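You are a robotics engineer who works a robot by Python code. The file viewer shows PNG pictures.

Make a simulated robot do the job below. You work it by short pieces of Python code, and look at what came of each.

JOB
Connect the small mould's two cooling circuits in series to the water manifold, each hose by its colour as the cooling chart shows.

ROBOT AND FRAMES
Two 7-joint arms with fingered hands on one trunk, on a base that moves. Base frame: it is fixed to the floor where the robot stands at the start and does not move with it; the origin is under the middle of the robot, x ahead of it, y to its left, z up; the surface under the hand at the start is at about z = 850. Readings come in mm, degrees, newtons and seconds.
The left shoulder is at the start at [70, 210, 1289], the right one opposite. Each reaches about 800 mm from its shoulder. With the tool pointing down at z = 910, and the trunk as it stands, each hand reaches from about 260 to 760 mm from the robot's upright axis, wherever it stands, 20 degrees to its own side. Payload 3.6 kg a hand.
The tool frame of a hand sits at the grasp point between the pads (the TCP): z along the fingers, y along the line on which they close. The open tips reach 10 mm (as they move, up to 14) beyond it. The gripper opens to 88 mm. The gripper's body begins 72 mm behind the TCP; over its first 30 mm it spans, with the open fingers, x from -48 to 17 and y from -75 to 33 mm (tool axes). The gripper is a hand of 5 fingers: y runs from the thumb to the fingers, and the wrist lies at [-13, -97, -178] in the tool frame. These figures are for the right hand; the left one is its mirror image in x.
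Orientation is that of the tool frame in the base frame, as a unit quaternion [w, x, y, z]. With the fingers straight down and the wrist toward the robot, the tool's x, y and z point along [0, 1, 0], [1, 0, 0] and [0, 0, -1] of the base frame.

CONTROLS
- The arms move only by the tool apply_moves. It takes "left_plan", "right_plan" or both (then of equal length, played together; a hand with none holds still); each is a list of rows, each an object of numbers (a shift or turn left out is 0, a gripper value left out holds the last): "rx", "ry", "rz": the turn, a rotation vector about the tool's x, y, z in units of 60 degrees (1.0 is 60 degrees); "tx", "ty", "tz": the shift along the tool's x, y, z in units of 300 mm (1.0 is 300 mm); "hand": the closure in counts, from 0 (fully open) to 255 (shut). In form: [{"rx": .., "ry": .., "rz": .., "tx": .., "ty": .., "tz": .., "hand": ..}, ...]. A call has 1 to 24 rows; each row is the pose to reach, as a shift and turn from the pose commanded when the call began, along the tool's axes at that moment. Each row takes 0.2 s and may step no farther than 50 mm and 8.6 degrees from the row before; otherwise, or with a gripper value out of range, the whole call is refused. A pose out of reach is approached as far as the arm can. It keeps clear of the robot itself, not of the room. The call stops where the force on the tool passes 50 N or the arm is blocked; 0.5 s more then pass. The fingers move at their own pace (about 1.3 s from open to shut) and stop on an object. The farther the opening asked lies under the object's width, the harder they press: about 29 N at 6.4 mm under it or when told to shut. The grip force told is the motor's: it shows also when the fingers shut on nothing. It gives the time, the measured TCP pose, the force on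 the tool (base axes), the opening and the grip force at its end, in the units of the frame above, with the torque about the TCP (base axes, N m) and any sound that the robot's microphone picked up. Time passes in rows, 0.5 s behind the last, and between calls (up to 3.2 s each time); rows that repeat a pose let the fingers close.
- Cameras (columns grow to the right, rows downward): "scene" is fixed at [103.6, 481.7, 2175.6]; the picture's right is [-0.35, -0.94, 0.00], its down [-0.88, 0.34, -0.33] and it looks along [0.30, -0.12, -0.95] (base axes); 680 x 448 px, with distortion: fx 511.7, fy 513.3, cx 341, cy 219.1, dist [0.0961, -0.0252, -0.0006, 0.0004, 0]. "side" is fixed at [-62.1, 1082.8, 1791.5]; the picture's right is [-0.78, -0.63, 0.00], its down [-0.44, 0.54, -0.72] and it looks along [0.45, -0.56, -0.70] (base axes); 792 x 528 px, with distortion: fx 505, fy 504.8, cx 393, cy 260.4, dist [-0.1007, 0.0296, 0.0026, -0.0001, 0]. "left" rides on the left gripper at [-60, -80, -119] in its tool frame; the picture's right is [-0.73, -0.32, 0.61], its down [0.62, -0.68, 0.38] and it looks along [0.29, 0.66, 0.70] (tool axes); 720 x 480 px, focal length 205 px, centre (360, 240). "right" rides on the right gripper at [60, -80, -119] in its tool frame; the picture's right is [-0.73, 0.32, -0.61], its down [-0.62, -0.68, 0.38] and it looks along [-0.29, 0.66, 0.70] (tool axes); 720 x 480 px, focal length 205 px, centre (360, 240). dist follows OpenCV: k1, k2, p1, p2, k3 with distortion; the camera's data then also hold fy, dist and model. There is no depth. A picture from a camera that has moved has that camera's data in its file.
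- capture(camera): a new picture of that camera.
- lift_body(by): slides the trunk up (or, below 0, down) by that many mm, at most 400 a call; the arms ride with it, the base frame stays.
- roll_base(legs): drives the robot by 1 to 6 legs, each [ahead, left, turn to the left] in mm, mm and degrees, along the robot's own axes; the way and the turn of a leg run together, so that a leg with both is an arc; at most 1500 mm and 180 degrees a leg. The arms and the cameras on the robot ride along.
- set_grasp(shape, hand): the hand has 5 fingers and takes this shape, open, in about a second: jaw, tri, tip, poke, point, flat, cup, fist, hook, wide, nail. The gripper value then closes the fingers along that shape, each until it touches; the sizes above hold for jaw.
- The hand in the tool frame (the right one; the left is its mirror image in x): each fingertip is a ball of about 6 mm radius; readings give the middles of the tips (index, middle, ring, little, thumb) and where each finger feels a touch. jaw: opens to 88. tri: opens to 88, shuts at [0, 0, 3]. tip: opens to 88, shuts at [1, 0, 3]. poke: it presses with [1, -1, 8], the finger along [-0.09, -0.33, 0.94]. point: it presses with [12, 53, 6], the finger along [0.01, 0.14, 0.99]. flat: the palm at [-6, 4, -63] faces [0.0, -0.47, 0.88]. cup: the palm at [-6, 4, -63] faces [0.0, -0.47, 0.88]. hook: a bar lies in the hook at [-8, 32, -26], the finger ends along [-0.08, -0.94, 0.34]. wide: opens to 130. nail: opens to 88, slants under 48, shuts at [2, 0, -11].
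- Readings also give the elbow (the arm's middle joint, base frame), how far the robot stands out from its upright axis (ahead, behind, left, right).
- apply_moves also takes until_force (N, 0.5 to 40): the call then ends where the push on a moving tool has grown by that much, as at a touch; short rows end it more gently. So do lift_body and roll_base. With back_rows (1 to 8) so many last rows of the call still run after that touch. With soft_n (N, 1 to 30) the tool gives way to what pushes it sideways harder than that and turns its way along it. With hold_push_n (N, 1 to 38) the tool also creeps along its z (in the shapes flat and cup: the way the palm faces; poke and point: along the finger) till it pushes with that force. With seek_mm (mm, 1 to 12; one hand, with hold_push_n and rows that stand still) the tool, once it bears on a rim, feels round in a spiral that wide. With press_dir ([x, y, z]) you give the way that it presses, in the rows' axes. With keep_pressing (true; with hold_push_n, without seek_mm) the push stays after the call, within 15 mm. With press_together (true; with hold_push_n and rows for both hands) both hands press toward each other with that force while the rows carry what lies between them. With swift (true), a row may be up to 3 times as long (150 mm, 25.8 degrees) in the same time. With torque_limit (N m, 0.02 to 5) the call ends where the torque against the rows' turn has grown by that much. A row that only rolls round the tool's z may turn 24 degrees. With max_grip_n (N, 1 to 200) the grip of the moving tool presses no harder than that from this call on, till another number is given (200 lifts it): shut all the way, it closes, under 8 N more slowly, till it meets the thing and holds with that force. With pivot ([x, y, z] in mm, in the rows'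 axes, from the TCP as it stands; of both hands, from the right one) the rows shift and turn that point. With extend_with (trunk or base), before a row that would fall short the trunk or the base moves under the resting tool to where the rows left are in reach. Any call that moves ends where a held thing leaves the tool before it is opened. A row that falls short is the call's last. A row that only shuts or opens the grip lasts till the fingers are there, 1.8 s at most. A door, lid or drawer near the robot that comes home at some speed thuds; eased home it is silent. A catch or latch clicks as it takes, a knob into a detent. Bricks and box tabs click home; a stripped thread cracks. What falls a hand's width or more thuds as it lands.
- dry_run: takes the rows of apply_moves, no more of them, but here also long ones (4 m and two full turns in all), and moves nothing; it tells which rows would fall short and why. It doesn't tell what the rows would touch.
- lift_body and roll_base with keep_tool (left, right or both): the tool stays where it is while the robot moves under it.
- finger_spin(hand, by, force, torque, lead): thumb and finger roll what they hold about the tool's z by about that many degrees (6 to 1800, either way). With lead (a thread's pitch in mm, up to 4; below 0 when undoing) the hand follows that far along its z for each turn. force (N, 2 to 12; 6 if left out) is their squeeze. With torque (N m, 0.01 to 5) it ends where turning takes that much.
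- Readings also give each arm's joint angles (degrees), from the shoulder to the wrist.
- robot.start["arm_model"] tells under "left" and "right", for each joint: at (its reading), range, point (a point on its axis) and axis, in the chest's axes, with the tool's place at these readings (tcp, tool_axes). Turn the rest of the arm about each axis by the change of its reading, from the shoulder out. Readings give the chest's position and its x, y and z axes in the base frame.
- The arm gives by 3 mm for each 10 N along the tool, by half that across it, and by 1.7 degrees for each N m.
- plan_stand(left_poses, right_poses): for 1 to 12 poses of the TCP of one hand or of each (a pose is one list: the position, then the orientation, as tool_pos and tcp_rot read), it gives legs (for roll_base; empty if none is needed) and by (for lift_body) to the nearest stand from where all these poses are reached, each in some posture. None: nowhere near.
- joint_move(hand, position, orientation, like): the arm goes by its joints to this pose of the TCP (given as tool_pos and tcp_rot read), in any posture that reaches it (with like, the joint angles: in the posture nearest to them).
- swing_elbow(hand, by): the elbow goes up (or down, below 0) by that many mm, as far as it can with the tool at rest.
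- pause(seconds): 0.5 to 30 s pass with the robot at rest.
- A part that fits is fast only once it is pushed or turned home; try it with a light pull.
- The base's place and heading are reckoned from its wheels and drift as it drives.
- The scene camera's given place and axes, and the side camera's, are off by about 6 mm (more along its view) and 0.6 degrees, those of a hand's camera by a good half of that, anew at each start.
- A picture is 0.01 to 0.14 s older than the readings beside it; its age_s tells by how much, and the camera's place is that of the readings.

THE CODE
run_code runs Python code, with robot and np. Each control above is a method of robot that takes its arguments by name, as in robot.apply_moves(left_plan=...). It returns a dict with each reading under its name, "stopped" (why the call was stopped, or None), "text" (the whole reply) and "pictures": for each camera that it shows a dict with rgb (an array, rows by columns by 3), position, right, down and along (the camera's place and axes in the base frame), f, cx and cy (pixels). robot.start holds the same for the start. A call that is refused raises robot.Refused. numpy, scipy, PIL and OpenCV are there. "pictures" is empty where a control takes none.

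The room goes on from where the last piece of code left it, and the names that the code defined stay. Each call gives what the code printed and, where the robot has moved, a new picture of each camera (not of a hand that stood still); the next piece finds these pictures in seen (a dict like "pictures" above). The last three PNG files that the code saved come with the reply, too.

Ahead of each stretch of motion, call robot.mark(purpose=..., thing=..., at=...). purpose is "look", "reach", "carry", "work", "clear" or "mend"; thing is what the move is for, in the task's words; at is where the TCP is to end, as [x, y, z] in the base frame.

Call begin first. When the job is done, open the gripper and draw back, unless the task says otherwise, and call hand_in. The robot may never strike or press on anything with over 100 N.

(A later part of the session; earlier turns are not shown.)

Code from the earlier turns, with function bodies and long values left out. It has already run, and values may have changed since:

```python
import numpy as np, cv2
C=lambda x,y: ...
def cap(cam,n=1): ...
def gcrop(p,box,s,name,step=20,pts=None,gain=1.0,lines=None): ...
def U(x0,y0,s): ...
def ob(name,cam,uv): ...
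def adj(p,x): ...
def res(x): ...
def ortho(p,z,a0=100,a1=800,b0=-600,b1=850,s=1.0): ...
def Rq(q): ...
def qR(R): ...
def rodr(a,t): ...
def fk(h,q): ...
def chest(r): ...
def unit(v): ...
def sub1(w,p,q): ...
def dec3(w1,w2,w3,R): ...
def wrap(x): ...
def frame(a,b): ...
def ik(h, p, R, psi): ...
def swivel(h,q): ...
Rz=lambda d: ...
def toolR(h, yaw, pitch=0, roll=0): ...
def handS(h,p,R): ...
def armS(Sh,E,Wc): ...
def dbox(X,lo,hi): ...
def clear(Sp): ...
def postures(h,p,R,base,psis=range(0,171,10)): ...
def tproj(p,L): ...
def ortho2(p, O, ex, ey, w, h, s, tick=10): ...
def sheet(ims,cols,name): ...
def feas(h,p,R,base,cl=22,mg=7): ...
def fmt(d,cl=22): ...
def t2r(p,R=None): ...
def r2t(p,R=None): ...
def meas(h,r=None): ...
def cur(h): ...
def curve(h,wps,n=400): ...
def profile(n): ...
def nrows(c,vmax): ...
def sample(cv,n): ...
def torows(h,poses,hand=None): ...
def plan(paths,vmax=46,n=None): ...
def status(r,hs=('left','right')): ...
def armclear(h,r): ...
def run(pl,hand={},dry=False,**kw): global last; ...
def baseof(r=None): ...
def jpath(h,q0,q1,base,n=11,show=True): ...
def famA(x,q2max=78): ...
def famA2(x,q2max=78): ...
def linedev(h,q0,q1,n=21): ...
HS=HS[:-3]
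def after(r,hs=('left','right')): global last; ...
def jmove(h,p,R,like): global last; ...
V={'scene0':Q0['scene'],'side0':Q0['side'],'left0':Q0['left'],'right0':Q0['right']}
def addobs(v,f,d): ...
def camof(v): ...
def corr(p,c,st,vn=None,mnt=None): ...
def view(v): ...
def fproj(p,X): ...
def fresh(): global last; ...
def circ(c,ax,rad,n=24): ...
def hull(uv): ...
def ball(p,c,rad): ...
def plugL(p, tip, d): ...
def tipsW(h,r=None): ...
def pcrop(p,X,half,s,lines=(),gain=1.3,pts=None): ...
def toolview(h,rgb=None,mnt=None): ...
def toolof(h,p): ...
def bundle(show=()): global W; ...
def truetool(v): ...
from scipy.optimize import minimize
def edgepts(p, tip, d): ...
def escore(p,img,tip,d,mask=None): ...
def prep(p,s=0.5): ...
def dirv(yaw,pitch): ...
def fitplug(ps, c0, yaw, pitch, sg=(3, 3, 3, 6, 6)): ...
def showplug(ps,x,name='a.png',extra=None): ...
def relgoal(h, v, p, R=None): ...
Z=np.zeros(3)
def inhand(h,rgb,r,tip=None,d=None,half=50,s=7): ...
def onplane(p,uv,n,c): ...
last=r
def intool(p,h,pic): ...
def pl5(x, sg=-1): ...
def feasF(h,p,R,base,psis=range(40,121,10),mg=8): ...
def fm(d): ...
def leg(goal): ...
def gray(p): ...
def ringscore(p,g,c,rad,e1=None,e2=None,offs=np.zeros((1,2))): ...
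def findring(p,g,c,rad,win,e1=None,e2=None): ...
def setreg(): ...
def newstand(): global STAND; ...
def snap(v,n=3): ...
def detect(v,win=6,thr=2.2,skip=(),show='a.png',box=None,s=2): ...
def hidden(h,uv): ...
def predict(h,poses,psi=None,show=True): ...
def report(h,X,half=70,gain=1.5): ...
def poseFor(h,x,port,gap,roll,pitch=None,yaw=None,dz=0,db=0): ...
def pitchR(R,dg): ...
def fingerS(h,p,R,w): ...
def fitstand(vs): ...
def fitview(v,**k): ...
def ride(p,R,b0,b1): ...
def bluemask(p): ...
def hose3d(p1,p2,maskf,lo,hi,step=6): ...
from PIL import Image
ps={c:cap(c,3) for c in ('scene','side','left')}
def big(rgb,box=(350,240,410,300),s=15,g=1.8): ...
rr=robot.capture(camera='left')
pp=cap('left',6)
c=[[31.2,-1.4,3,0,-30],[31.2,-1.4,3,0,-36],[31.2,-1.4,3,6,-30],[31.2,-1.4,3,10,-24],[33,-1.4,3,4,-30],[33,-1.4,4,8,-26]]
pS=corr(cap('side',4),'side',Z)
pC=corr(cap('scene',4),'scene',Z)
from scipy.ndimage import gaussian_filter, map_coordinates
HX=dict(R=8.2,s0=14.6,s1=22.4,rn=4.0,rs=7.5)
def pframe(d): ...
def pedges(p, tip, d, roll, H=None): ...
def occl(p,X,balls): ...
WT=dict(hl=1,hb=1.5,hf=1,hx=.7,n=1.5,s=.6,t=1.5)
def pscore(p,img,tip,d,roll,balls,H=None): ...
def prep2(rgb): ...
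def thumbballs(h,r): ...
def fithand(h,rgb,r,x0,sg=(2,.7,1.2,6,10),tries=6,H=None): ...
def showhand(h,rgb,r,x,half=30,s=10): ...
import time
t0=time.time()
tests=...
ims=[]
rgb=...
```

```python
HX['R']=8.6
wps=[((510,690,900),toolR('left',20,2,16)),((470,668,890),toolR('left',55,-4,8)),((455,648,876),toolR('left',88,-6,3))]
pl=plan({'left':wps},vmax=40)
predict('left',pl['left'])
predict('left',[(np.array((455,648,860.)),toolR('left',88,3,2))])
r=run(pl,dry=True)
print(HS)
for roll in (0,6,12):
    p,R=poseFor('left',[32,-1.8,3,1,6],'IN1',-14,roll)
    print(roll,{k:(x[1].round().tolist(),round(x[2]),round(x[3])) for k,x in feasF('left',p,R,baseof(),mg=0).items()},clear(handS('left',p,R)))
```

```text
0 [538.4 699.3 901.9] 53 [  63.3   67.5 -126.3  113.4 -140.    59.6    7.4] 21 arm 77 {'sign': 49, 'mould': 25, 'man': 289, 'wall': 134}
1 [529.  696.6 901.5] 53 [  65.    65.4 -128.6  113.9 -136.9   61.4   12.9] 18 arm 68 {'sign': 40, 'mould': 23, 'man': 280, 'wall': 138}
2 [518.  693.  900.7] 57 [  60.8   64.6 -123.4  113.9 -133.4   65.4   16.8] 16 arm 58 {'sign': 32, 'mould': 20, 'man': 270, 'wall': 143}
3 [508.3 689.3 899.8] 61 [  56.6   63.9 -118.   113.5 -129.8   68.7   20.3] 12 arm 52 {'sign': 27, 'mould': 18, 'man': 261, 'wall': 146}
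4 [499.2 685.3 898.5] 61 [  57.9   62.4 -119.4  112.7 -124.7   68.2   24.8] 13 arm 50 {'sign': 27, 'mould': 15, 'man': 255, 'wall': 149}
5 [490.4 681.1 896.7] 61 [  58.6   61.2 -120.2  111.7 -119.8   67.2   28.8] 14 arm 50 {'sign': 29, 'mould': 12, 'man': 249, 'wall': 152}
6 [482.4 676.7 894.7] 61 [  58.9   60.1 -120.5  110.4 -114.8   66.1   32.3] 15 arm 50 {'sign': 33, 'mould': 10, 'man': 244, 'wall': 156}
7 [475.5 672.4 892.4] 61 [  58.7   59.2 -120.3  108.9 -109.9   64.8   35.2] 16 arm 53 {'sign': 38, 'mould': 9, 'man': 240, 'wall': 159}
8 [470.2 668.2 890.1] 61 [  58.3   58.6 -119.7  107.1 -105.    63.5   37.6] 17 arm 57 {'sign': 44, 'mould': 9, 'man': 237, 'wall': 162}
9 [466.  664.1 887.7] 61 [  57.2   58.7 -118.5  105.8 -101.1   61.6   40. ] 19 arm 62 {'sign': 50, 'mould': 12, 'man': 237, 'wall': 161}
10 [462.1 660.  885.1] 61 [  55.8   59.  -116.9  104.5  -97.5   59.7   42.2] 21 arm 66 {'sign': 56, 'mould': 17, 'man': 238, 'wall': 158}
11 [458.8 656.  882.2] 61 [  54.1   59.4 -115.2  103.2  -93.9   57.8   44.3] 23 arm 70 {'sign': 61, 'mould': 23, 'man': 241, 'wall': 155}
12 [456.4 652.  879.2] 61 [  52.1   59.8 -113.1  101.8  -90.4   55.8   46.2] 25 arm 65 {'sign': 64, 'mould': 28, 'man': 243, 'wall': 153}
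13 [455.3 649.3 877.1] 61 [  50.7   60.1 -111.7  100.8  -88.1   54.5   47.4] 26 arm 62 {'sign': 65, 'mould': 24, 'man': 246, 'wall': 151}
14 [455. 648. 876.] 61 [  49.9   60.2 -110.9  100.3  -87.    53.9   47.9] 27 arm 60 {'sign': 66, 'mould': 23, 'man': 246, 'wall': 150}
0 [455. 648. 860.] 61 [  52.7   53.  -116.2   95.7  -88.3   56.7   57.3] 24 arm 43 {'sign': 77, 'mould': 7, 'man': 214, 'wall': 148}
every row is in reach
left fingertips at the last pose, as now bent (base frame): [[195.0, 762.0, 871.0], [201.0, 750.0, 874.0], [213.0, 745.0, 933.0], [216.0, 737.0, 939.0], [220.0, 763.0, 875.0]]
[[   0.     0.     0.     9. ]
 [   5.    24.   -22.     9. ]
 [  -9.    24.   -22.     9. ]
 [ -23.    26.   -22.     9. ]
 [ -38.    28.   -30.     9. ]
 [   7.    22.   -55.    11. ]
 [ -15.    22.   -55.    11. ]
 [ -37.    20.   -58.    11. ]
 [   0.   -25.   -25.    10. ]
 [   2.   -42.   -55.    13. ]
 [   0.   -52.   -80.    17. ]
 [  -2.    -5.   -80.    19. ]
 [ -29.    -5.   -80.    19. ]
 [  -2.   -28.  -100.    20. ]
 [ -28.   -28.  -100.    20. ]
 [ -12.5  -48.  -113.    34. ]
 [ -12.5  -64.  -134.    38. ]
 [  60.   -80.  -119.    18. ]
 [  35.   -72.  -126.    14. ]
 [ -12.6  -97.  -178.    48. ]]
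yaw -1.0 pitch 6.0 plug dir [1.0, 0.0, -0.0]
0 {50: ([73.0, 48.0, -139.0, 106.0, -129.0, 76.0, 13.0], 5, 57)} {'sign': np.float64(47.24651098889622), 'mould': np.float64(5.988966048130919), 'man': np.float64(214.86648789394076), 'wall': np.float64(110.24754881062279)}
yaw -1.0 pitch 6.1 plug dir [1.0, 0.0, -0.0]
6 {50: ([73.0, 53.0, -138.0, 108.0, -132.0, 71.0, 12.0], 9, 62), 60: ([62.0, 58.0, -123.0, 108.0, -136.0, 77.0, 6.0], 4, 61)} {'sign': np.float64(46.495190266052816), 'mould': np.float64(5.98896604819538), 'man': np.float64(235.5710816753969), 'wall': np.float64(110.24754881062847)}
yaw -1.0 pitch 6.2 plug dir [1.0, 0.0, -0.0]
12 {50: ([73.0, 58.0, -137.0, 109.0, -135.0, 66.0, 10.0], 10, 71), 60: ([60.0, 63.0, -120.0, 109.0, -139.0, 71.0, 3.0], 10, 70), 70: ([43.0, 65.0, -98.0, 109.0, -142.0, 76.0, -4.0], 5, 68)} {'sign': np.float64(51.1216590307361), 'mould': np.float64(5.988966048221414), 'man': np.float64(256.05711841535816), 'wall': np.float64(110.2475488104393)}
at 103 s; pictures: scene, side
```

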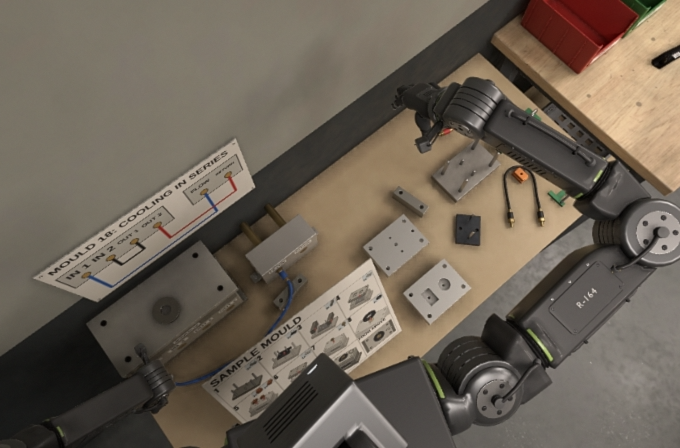

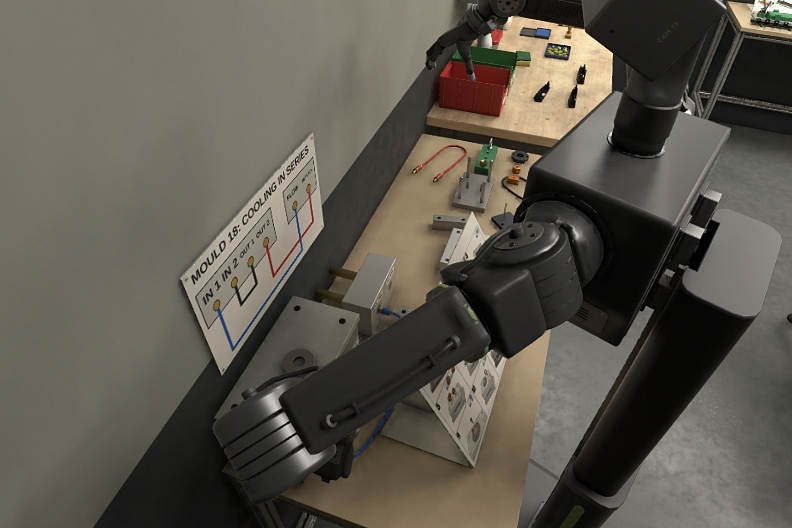

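```python
wps=[((503,694,899),toolR('left',20,0,17)),((457,676,890),toolR('left',55,-6,9)),((438,652,876),toolR('left',92,-7,4))]
pl=plan({'left':wps},vmax=44)
mn=predict('left',pl['left'])
predict('left',[(np.array((438,652,860.)),toolR('left',92,3,2))])
ok=min(min(clear(handS('left',p,R)).values()) for p,R in pl['left'])
print(mn,ok)
if ok>18:
    robot.mark(purpose='mend',thing='blue hose plug, slipped in the fingers',at=[float(v) for v in t2r((438,652,860))])
    r=run(pl)
    print(r['left_fingertips'])
    snap('left17');rgb=V['left17']['rgb']
    x=fithand('left',rgb,last,[32.7,-2,4.5,4,-30],tries=4)
    pS=corr(cap('side',3),'side',Z);pC=corr(cap('scene',3),'scene',Z)
    sheet([showhand('left',rgb,last,x,s=10),gcrop(pS,(300,330,500,530),3,None,gain=1.6),gcrop(pC,(120,248,320,448),3,None,gain=1.6)],3,'a.png')
```

```text
0 [536.4 699.7 901.7] 53 [  63.    67.7 -126.   113.5 -139.7   59.5    7.3] 21 arm 77 {'sign': 49, 'mould': 25, 'man': 289, 'wall': 135}
1 [523.2 697.9 900.8] 53 [  64.1   66.  -127.9  114.  -136.    61.1   12.6] 19 arm 69 {'sign': 40, 'mould': 22, 'man': 283, 'wall': 141}
2 [508.4 695.2 899.6] 57 [  59.2   65.6 -121.9  114.1 -131.8   64.8   16.1] 16 arm 60 {'sign': 33, 'mould': 18, 'man': 274, 'wall': 147}
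3 [495.8 692.2 898.1] 57 [  60.3   64.  -123.4  113.7 -126.6   64.8   21.4] 16 arm 56 {'sign': 30, 'mould': 16, 'man': 268, 'wall': 152}
4 [484.1 688.6 896.4] 57 [  60.6   62.9 -124.   113.  -121.5   63.9   26.1] 17 arm 53 {'sign': 29, 'mould': 15, 'man': 263, 'wall': 158}
5 [473.4 684.7 894.5] 57 [  60.6   61.9 -124.2  112.1 -116.4   62.7   30.3] 18 arm 53 {'sign': 30, 'mould': 16, 'man': 259, 'wall': 164}
6 [464.3 680.5 892.4] 57 [  60.2   61.2 -123.9  110.8 -111.2   61.3   33.7] 20 arm 54 {'sign': 33, 'mould': 18, 'man': 256, 'wall': 169}
7 [457.3 676.3 890.1] 57 [  59.6   60.7 -123.2  109.2 -105.9   59.7   36.5] 21 arm 57 {'sign': 39, 'mould': 20, 'man': 253, 'wall': 174}
8 [451.9 671.9 887.7] 57 [  58.2   60.9 -121.8  108.1 -102.1   57.6   39.7] 23 arm 60 {'sign': 44, 'mould': 26, 'man': 254, 'wall': 175}
9 [446.9 667.2 885.1] 57 [  56.5   61.3 -120.2  107.1  -98.5   55.3   42.8] 26 arm 64 {'sign': 48, 'mould': 34, 'man': 255, 'wall': 174}
10 [442.7 662.3 882.3] 57 [  54.5   61.8 -118.2  106.   -95.1   52.9   45.8] 28 arm 68 {'sign': 53, 'mould': 42, 'man': 257, 'wall': 173}
11 [439.6 657.3 879.2] 57 [  52.2   62.2 -116.1  104.9  -91.7   50.5   48.6] 30 arm 72 {'sign': 52, 'mould': 42, 'man': 260, 'wall': 172}
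12 [438.3 653.8 877.1] 57 [  50.7   62.5 -114.5  104.1  -89.4   48.9   50.4] 32 arm 74 {'sign': 52, 'mould': 39, 'man': 261, 'wall': 171}
13 [438. 652. 876.] 57 [  49.9   62.6 -113.8  103.7  -88.3   48.    51.2] 33 arm 72 {'sign': 53, 'mould': 38, 'man': 261, 'wall': 171}
0 [438. 652. 860.] 57 [  54.    54.1 -120.2   98.2  -87.6   51.8   60.9] 27 arm 51 {'sign': 65, 'mould': 19, 'man': 226, 'wall': 164}
28.933465756340865 15.151539342993978
at 103 s; pictures: none, as the robot has not moved
```

```python
wps=[((503,694,903),toolR('left',20,0,18)),((457,676,894),toolR('left',55,-6,10)),((438,652,876),toolR('left',92,-7,4))]
pl=plan({'left':wps},vmax=44)
ok=min(min(clear(handS('left',p,R)).values()) for p,R in pl['left'])
print(ok)
if ok>18:
    robot.mark(purpose='mend',thing='blue hose plug, slipped in the fingers',at=[float(v) for v in t2r((438,652,860))])
    r=run(pl)
    print(r['left_fingertips'])
    snap('left17');rgb=V['left17']['rgb']
    x=fithand('left',rgb,last,[32.7,-2,4.5,4,-30],tries=4)
    pS=corr(cap('side',3),'side',Z);pC=corr(cap('scene',3),'scene',Z)
    sheet([showhand('left',rgb,last,x,s=10),gcrop(pS,(300,330,500,530),3,None,gain=1.6),gcrop(pC,(120,248,320,448),3,None,gain=1.6)],3,'a.png')
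```

```text
20.6210092018583
left rows 14 off [-0.8  0.   0.4] 0.19
t 105.8 stopped None trunk [-13.3, 486.8, 1403.0] base [-14.3, 487.5, 0.2]
left T [437.2 652.  876.4] F [-0.7  1.   0. ] w 10.7 g 7.0 q [46.9, 63.4, -109.8, 104.4, -90.2, 49.5, 51.9] sw 59 clr {'sign': 52, 'mould': 39, 'man': 262, 'wall': 172}
   left_touch : [[-6.9, 7.6, 2.5], [5.6, 7.0, 5.2], None, None, [-0.9, -8.1, 3.7]]
   left joints allow a turn about the tool's z of : [100.0, -180.0]
   stops so far : 1
[[-6.6, 11.2, 3.9], [6.7, 9.7, 3.8], [21.5, -3.7, -55.3], [31.2, -4.8, -58.7], [0.6, -12.6, 1.7]]
   [32.7, -2.1, 4.5, 5.7, -30.7] 7 467.9 tip [-28.    0.7 -12.2]
   [33.5, -1.8, 4.4, 2.9, -32.3] 22 446.7 tip [-28.3  -0.3 -13.5]
   [33.2, -1.9, 4.4, 3.7, -31.9] 22 445.4 tip [-28.2  -0.1 -13.2]
at 106 s; pictures: scene, left, side, a.png
```

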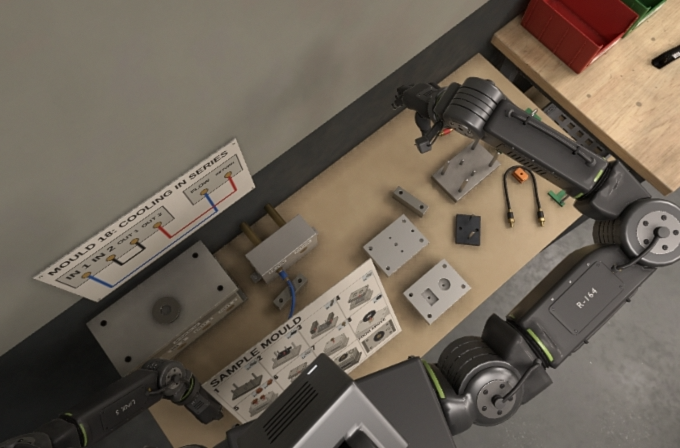

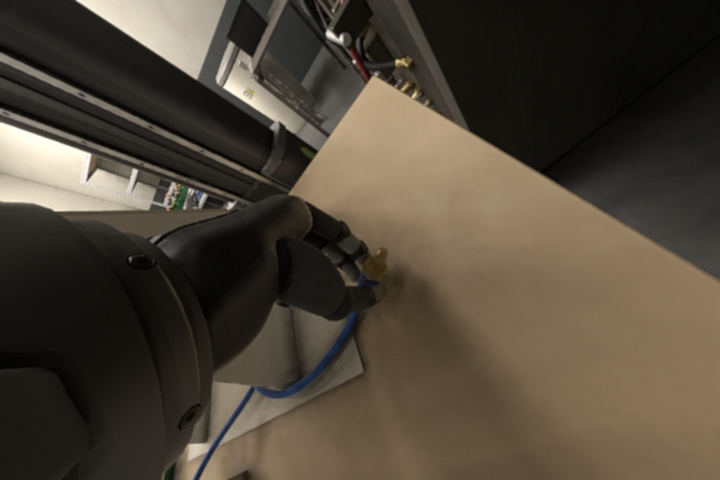

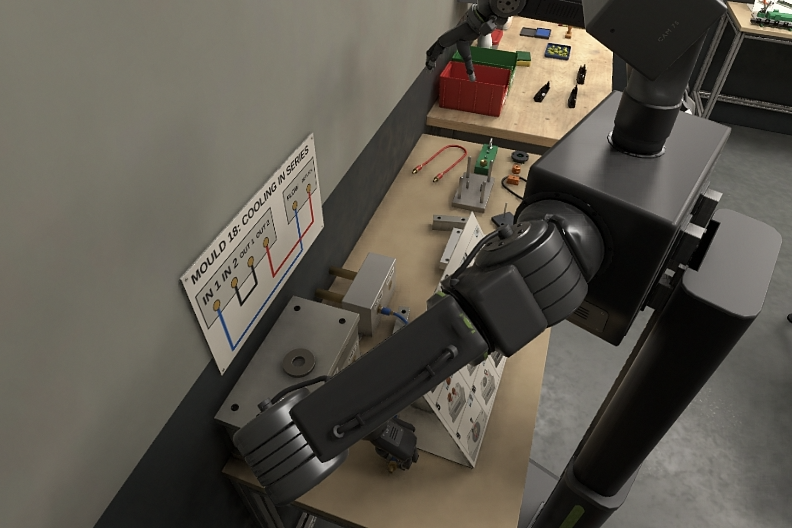

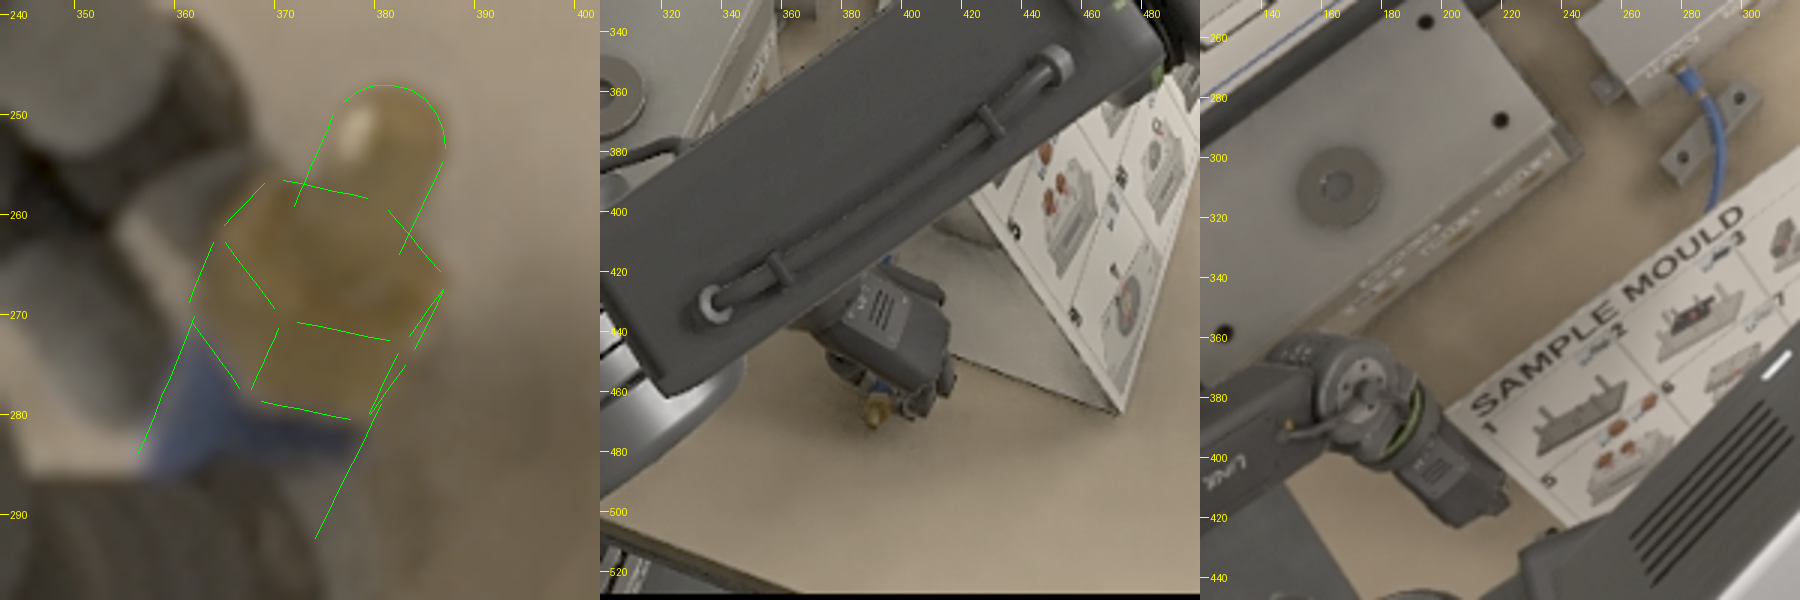

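```python
pl=plan({'left':[((438,652,868),toolR('left',92,-4,2)),((438,652,860.5),toolR('left',92,4,0))]},vmax=14)
r=run(pl,until_force=7)
print(r['left_fingertips'])
snap('left18');rgb=V['left18']['rgb']
x=fithand('left',rgb,last,[32.7,-2,3,0,-5],sg=(3,1,2,8,15),tries=4)
pS=corr(cap('side',3),'side',Z)
sheet([showhand('left',rgb,last,x,s=10),gcrop(pS,(360,430,440,510),7.5,None,gain=1.6),gcrop(V['left18'],(160,240,400,480),2.5,None,gain=1.6)],3,'a.png')
```

```text
left rows 7 off [-1.2 -0.1  5. ] 5.21
t 107.6 stopped stopped in row 6 (left hand): the force on the tool changed by as much as was asked; the commanded pose now lies on the row's line, as far along as the tool got trunk [-13.6, 487.1, 1402.9] base [-14.3, 487.5, 0.2]
left T [436.8 651.9 865.5] F [-1.1 -0.6  2.3] w 11.8 g 6.7 q [47.2, 58.5, -110.1, 99.9, -88.9, 54.7, 56.0] sw 62 clr {'sign': 60, 'mould': 21, 'man': 239, 'wall': 162}
   left_touch : [[-7.1, 7.7, 3.0], [6.5, 6.9, 5.3], None, None, [-1.1, -7.9, 3.8]]
   left joints allow a turn about the tool's z of : [100.0, -250.0]
   stops so far : 1
   stopped in row 6 (left hand) : the force on the tool changed by as much as was asked; the commanded pose now lies on the row's line, as far along as the tool got
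[[-7.0, 12.1, 4.0], [6.7, 9.7, 3.8], [21.5, -3.7, -55.3], [31.2, -4.8, -58.7], [-1.3, -12.1, 2.2]]
   [34.2, -3.0, 2.7, 5.7, -20.0] 23 440.3 tip [-32.    0.2  -9. ]
   [34.2, -3.0, 4.0, 6.4, -21.9] 4 436.6 tip [-31.5   0.5  -8.7]
   [33.4, -1.6, 3.8, 4.9, -19.3] 27 426.4 tip [-31.4   1.1  -7.3]
at 108 s; pictures: scene, left, side, a.png
```

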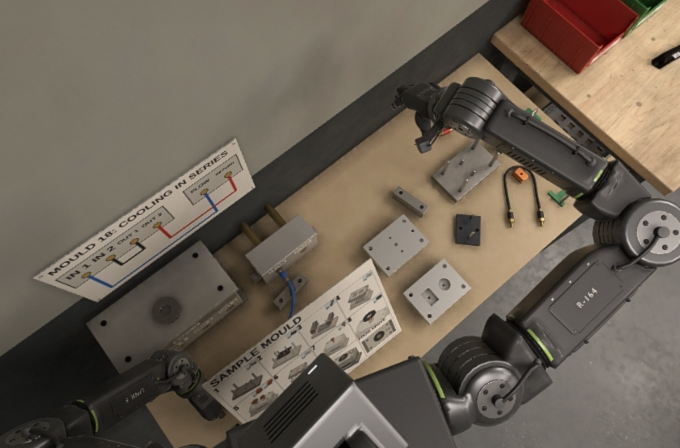

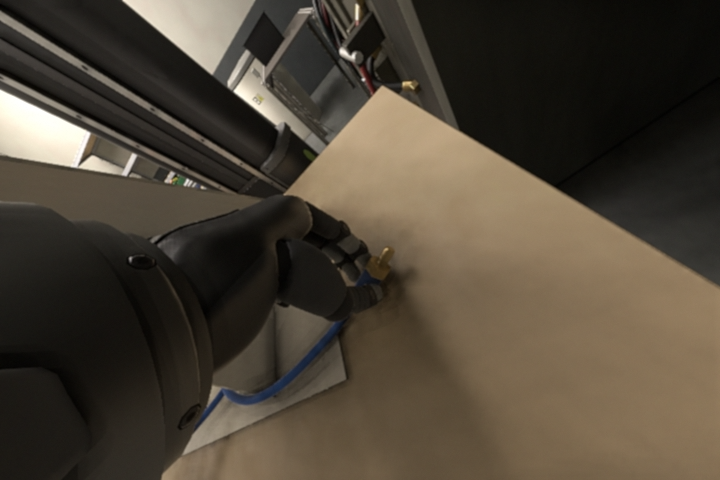

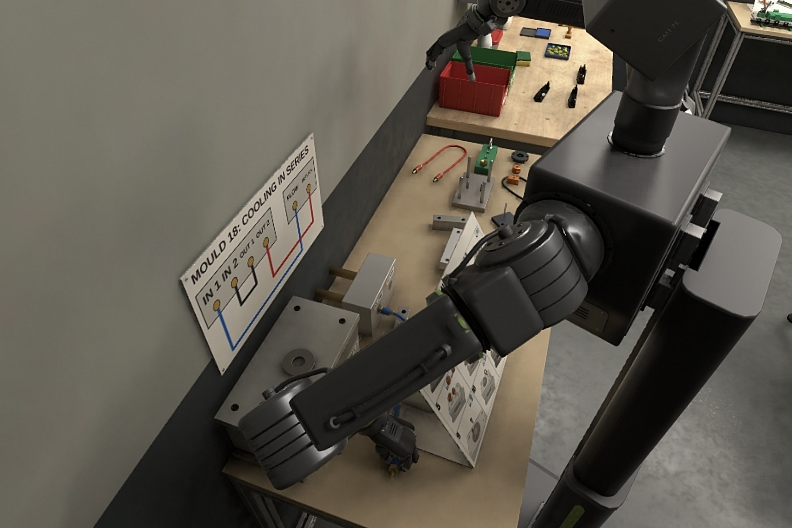

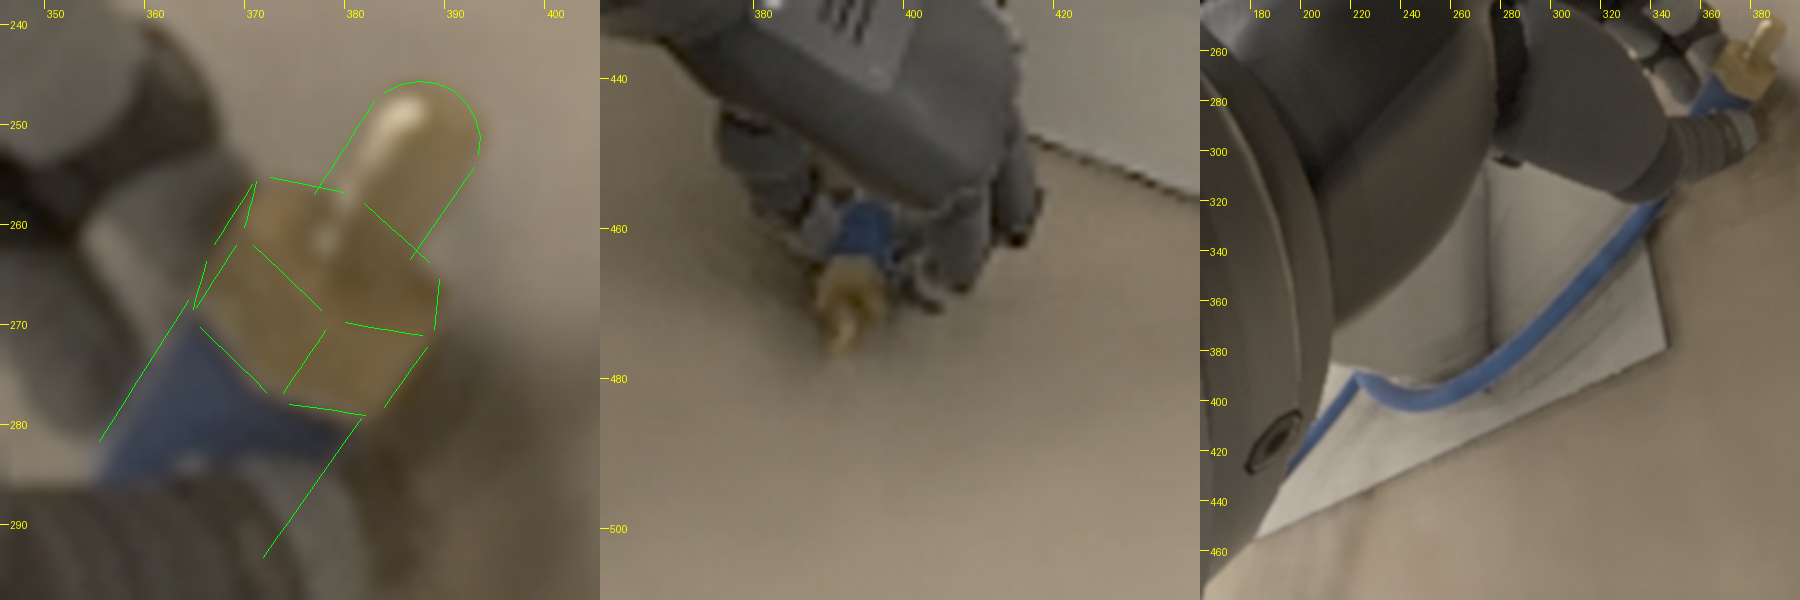

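```python
p0,R0=cur('left')
P=[(p0,R0)]*2+plan({'left':[((438,652,862.5),toolR('left',92,4,0))]},vmax=14)['left']
r=run({'left':P},hand={'left':183})
print(r['left_fingertips'])
snap('left19');rgb=V['left19']['rgb']
x=fithand('left',rgb,last,[33,-2,3,0,4],sg=(6,4,2,12,8),tries=4)
pS=corr(cap('side',3),'side',Z)
sheet([showhand('left',rgb,last,x,s=10),gcrop(pS,(360,430,440,510),7.5,None,gain=1.6),gcrop(V['left19'],(160,240,400,480),2.5,None,gain=1.6)],3,'a.png')
```

```text
left rows 6 off [-0.6 -0.2 -0.6] 0.33
t 110.0 stopped None trunk [-13.1, 486.6, 1402.9] base [-14.3, 487.5, 0.2]
left T [437.4 651.9 861.9] F [ 0.3 -1.4  0.1] w 25.3 g 0.0 q [47.8, 55.2, -110.7, 97.5, -89.3, 58.4, 60.9] sw 64 clr {'sign': 65, 'mould': 13, 'man': 221, 'wall': 158}
   left joints allow a turn about the tool's z of : [100.0, -80.0]
   stops so far : 1
[[-7.5, 18.8, 4.0], [7.2, 17.1, 4.0], [21.1, -6.2, -47.1], [30.7, -6.8, -52.0], [-0.8, -20.0, 2.1]]
   [33.3, -2.8, 3.3, 5.7, -8.3] 58 381.9 tip [-32.8   0.5  -1.5]
   [31.1, -2.7, 3.1, 14.0, 3.3] 19 380.0 tip [-30.1   4.8   4.9]
   [31.5, -1.2, 4.9, 8.9, -3.6] 17 372.3 tip [-31.1   3.6   2.9]
at 110 s; pictures: scene, left, side, a.png
```

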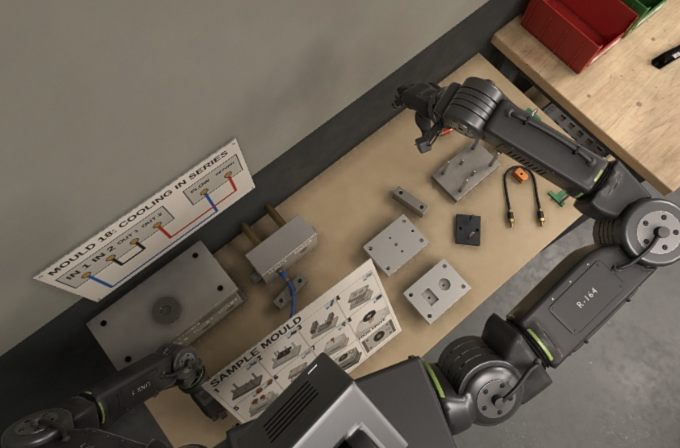

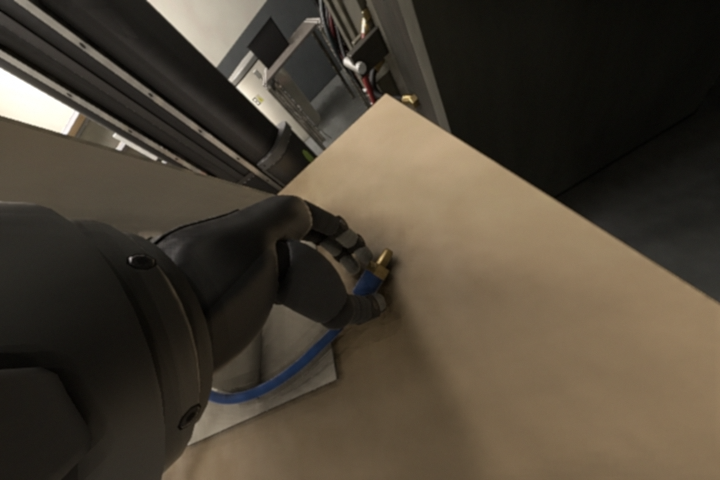

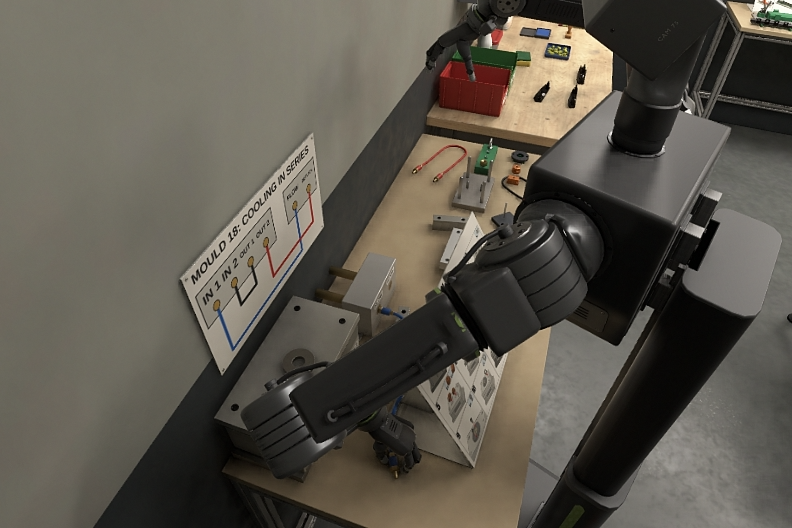

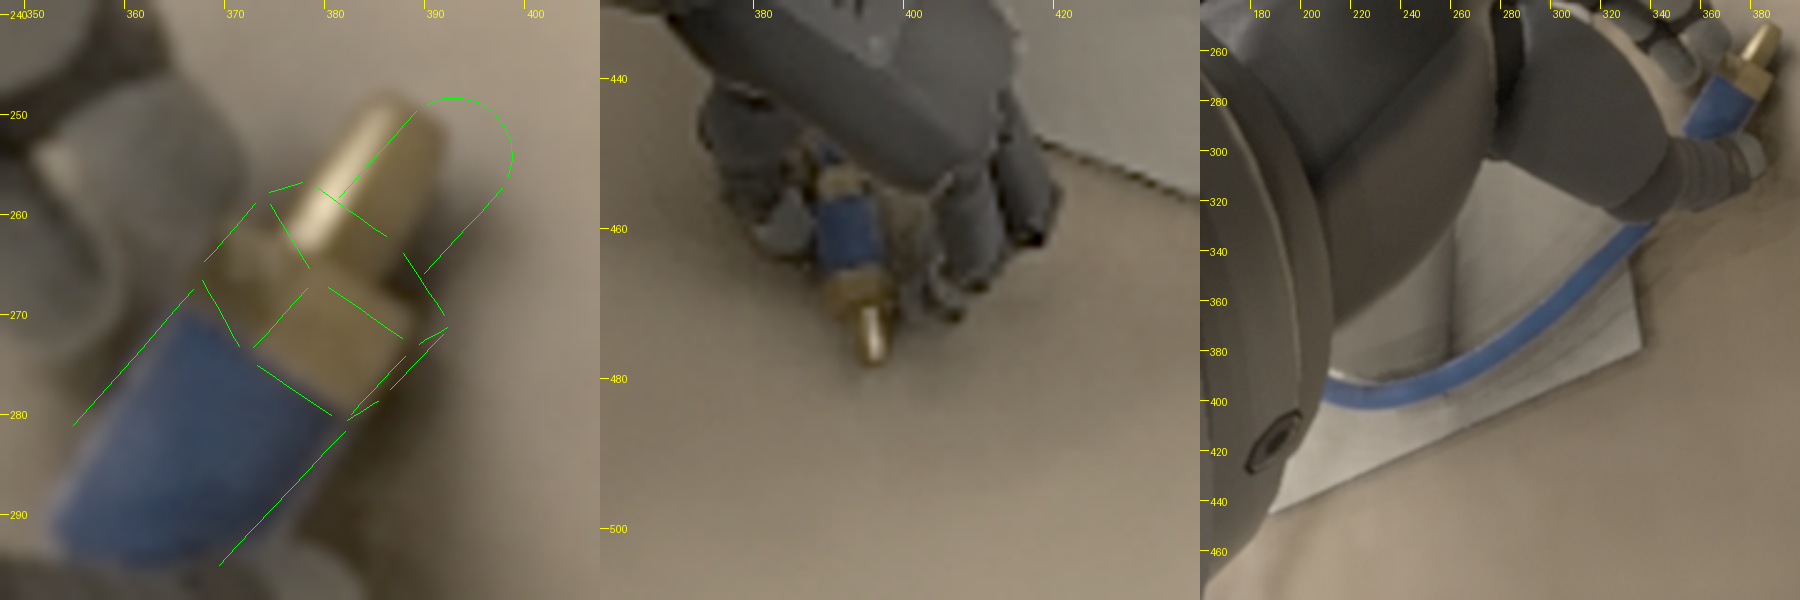

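```python
x=fithand('left',rgb,last,[31,-3,3.5,20,4],sg=(3,3,1,8,4),tries=4)
showhand('left',rgb,last,x,s=12).save('a.png')
pm,Rm=r2t(*meas('left',last));tip,d=pl5(x)
tipw=pm+Rm@tip;dw=Rm@d;print(tipw,dw,np.degrees(np.arctan2(dw[1],dw[0])),tipw-33.5*dw)
for yw in (100,105,110):
    print(yw,clear(handS('left',tipw-33.5*dw+[0,0,2],toolR('left',yw,3,0))))
```

```text
[30.7, -4.3, 3.9, 26.7, 1.4] 0 496.3 tip [-27.4   9.5   4.6]
   [30.9, -4.6, 3.8, 26.9, 1.1] 53 495.0 tip [-27.5   9.4   4.4]
   [30.4, -3.5, 3.4, 25.7, 2.1] 14 489.4 tip [-27.4   9.7   4.6]
[426.9 679.1 859.3] [-0.5  0.9  0. ] 118.87629276488272 [443.1 649.8 857.9]
100 {'sign': np.float64(74.0048306441209), 'mould': np.float64(6.860958586182775), 'man': np.float64(233.68578470717443), 'wall': np.float64(150.57837534846135)}
105 {'sign': np.float64(75.28138799565635), 'mould': np.float64(6.834602331922383), 'man': np.float64(241.83017568358133), 'wall': np.float64(150.54480524486235)}
110 {'sign': np.float64(76.69276538415005), 'mould': np.float64(7.403677941414607), 'man': np.float64(248.10305832858347), 'wall': np.float64(151.26744423774426)}
at 110 s; pictures: a.png
```

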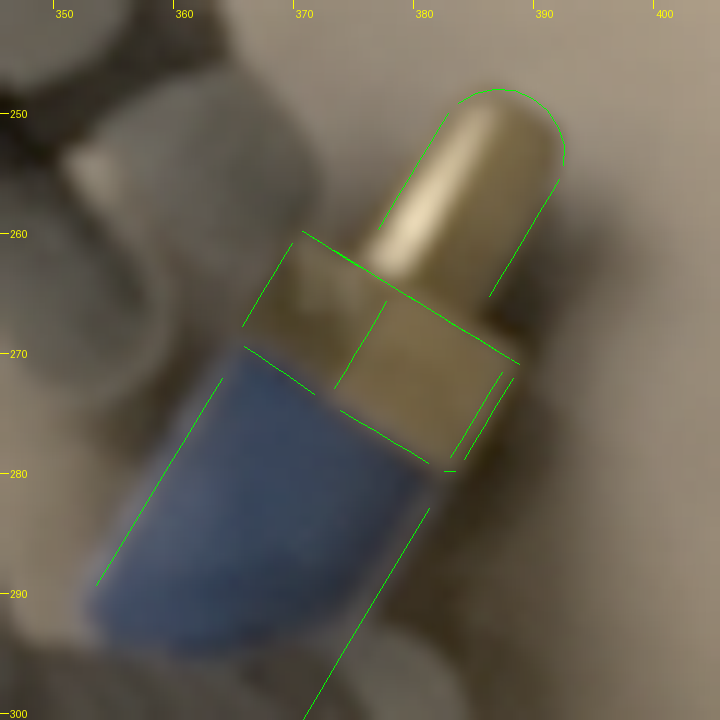

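```python
pc,Rc=cur('left');off=pc-pm
Rg=toolR('left',113,3,1)
pl=plan({'left':[(np.array((441.3,649.2,862.5))+off*[1,1,0],Rg)]},vmax=40)
r=run(pl)
p1,_=cur('left')
r=run({'left':[(p1+[0,0,-1.2*k],Rg) for k in (1,2,3)]},until_force=2)
print(r['left_fingertips'])
snap('left20');rgb=V['left20']['rgb']
x=fithand('left',rgb,last,[33.5,-1.5,3,6,3],sg=(3,3,1,8,4),tries=4)
showhand('left',rgb,last,x,s=12).save('a.png')
```

```text
left rows 5 off [-0.6 -1.1  1.2] 0.19
t 111.5 stopped None trunk [-13.2, 486.7, 1403.0] base [-14.3, 487.5, 0.2]
left T [441.2 648.2 863.7] F [-0.2  0.3 -0.1] w 25.3 g 0.1 q [43.9, 60.7, -106.4, 97.9, -82.4, 48.2, 67.6] sw 60 clr {'sign': 72, 'mould': 15, 'man': 249, 'wall': 157}
   left joints allow a turn about the tool's z of : [120.0, -160.0]
   stops so far : 1
left rows 3 off [-0.6 -0.8  1.6] 0.19
t 112.9 stopped stopped in row 3 (left hand): the force on the tool changed by as much as was asked; the commanded pose now lies on the row's line, as far along as the tool got trunk [-13.1, 486.7, 1402.9] base [-14.3, 487.5, 0.2]
left T [441.2 648.6 860.5] F [-0.6 -0.1  0.2] w 25.3 g 0.0 q [43.6, 60.3, -106.4, 97.3, -82.2, 48.1, 67.1] sw 60 clr {'sign': 73, 'mould': 13, 'man': 249, 'wall': 157}
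   left_touch : [None, [11.0, 16.5, 9.7], None, None, None]
   left joints allow a turn about the tool's z of : [120.0, -60.0]
   stops so far : 1
   stopped in row 3 (left hand) : the force on the tool changed by as much as was asked; the commanded pose now lies on the row's line, as far along as the tool got
[[-7.5, 18.8, 4.0], [7.2, 18.4, 2.7], [21.1, -6.2, -47.1], [30.7, -6.8, -52.0], [-0.1, -18.5, 1.6]]
   [33.4, -2.2, 2.2, 6.6, 3.6] 58 550.4 tip [-33.1   1.7   4.3]
   [33.4, -2.1, 2.2, 6.6, 3.4] 58 550.4 tip [-33.1   1.7   4.2]
   [32.8, -1.0, 2.3, 6.0, 5.8] 45 526.7 tip [-32.5   2.4   5.6]
at 113 s; pictures: scene, left, side, a.png
```

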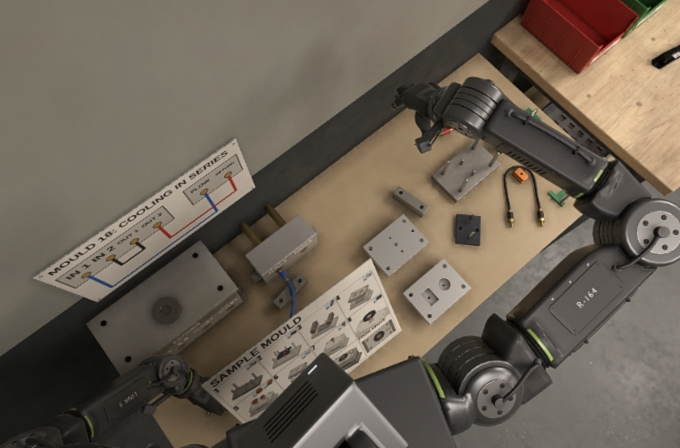

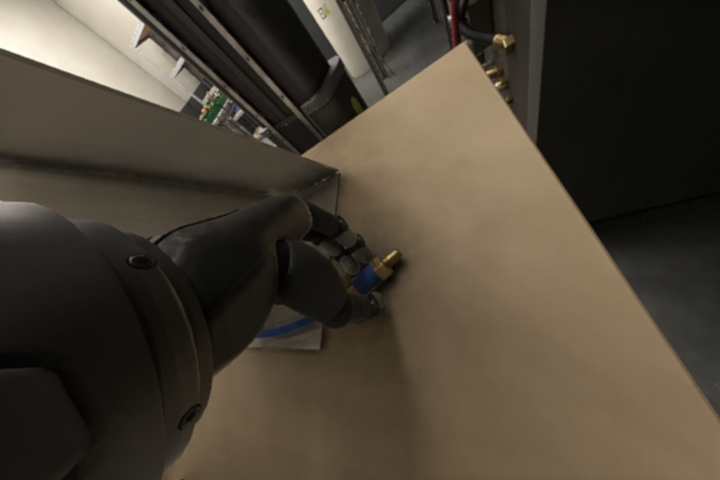

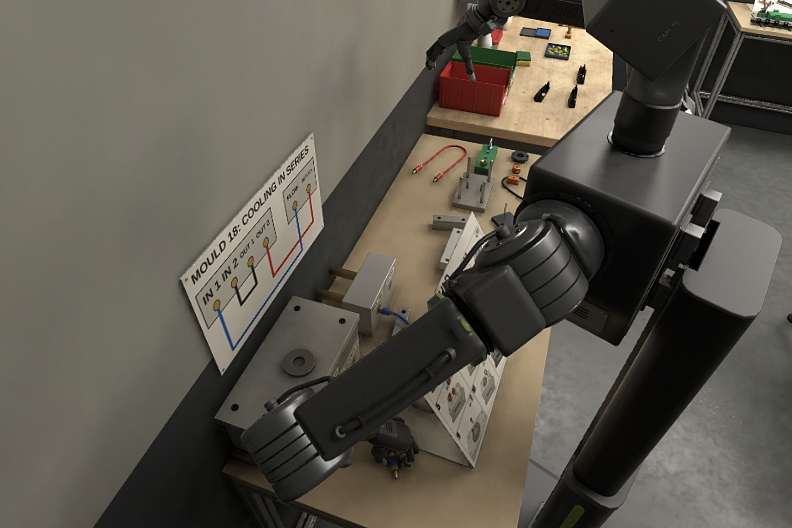

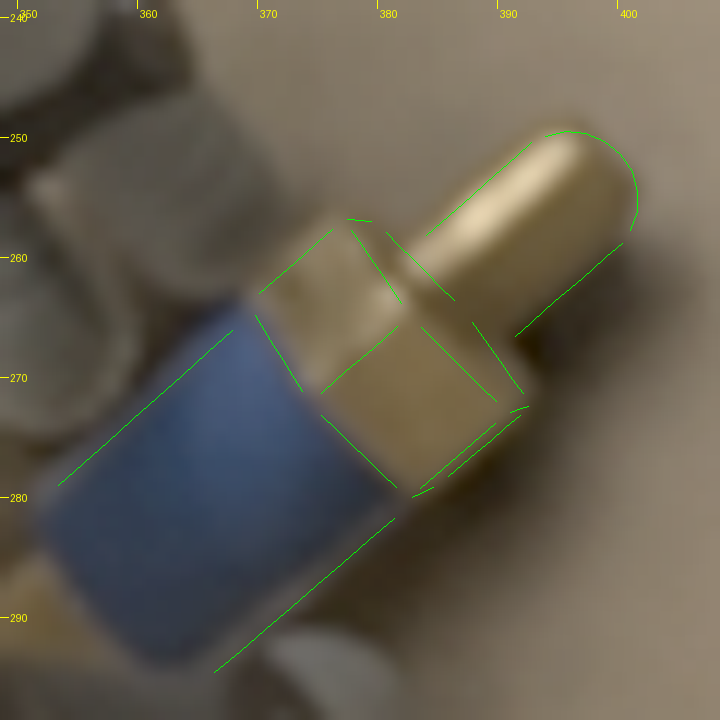

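```python
p1,R1=cur('left');p1=p1+[0,0,.3]
r=run({'left':[(p1,R1)]},hand={'left':255},max_grip_n=7)
print(r['left_fingertips'])
if r['left_width']>9:
    r=run({'left':[(p1+[0,0,z],R1) for z in(1,2.5,5)]},hand={'left':255},max_grip_n=14)
    print(r['left_fingertips'])
snap('left21');rgb=V['left21']['rgb']
x=fithand('left',rgb,last,[33.5,-1.8,2.5,0,3],sg=(2,1,1.5,5,6),tries=4)
showhand('left',rgb,last,x,s=12).save('a.png')
```

```text
left rows 1 off [ 0.6  0.2 -0.2] 0.0
t 114.2 stopped None trunk [-13.2, 486.8, 1403.0] base [-14.3, 487.5, 0.2]
left T [441.9 648.8 860.6] F [0.2 0.3 0.7] w 14.8 g 6.2 q [43.6, 60.3, -106.4, 97.3, -82.2, 48.1, 67.2] sw 60 clr {'sign': 74, 'mould': 13, 'man': 249, 'wall': 156}
   left_touch : [[-7.2, 7.2, 1.9], [6.7, 6.9, 1.4], None, None, [-0.1, -11.0, 4.3]]
   left joints allow a turn about the tool's z of : [120.0, -60.0]
   stops so far : 1
[[-6.9, 10.9, 2.5], [7.4, 11.0, 3.1], [20.9, -5.8, -49.5], [30.0, -7.7, -54.2], [0.0, -15.0, 2.4]]
left rows 3 off [ 0.4  0.5 -0.7] 0.1
t 115.3 stopped None trunk [-13.2, 486.8, 1402.9] base [-14.3, 487.5, 0.2]
left T [441.6 649.1 865.1] F [ 0.3  0.2 -0.5] w 10.3 g 14.4 q [44.0, 60.9, -106.4, 98.3, -82.6, 48.4, 67.8] sw 60 clr {'sign': 72, 'mould': 16, 'man': 250, 'wall': 157}
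   left_touch : [[-6.7, 5.8, 2.1], [5.7, 6.5, 2.7], None, None, [-0.2, -10.9, 4.5]]
   left joints allow a turn about the tool's z of : [120.0, -60.0]
   stops so far : 1
[[-5.9, 8.7, 3.1], [5.9, 8.9, 3.9], [21.2, -3.9, -53.7], [31.2, -5.4, -58.7], [0.0, -15.0, 2.4]]
   [32.8, -3.3, 2.5, 1.8, 3.0] 12 528.4 tip [-32.7  -2.3   4.2]
   [32.1, -2.3, 3.6, 0.5, 4.9] 11 517.8 tip [-32.   -2.    6.4]
   [32.2, -3.1, 3.1, 1.5, 5.0] 20 512.9 tip [-32.1  -2.2   5.9]
at 115 s; pictures: scene, left, side, a.png
```

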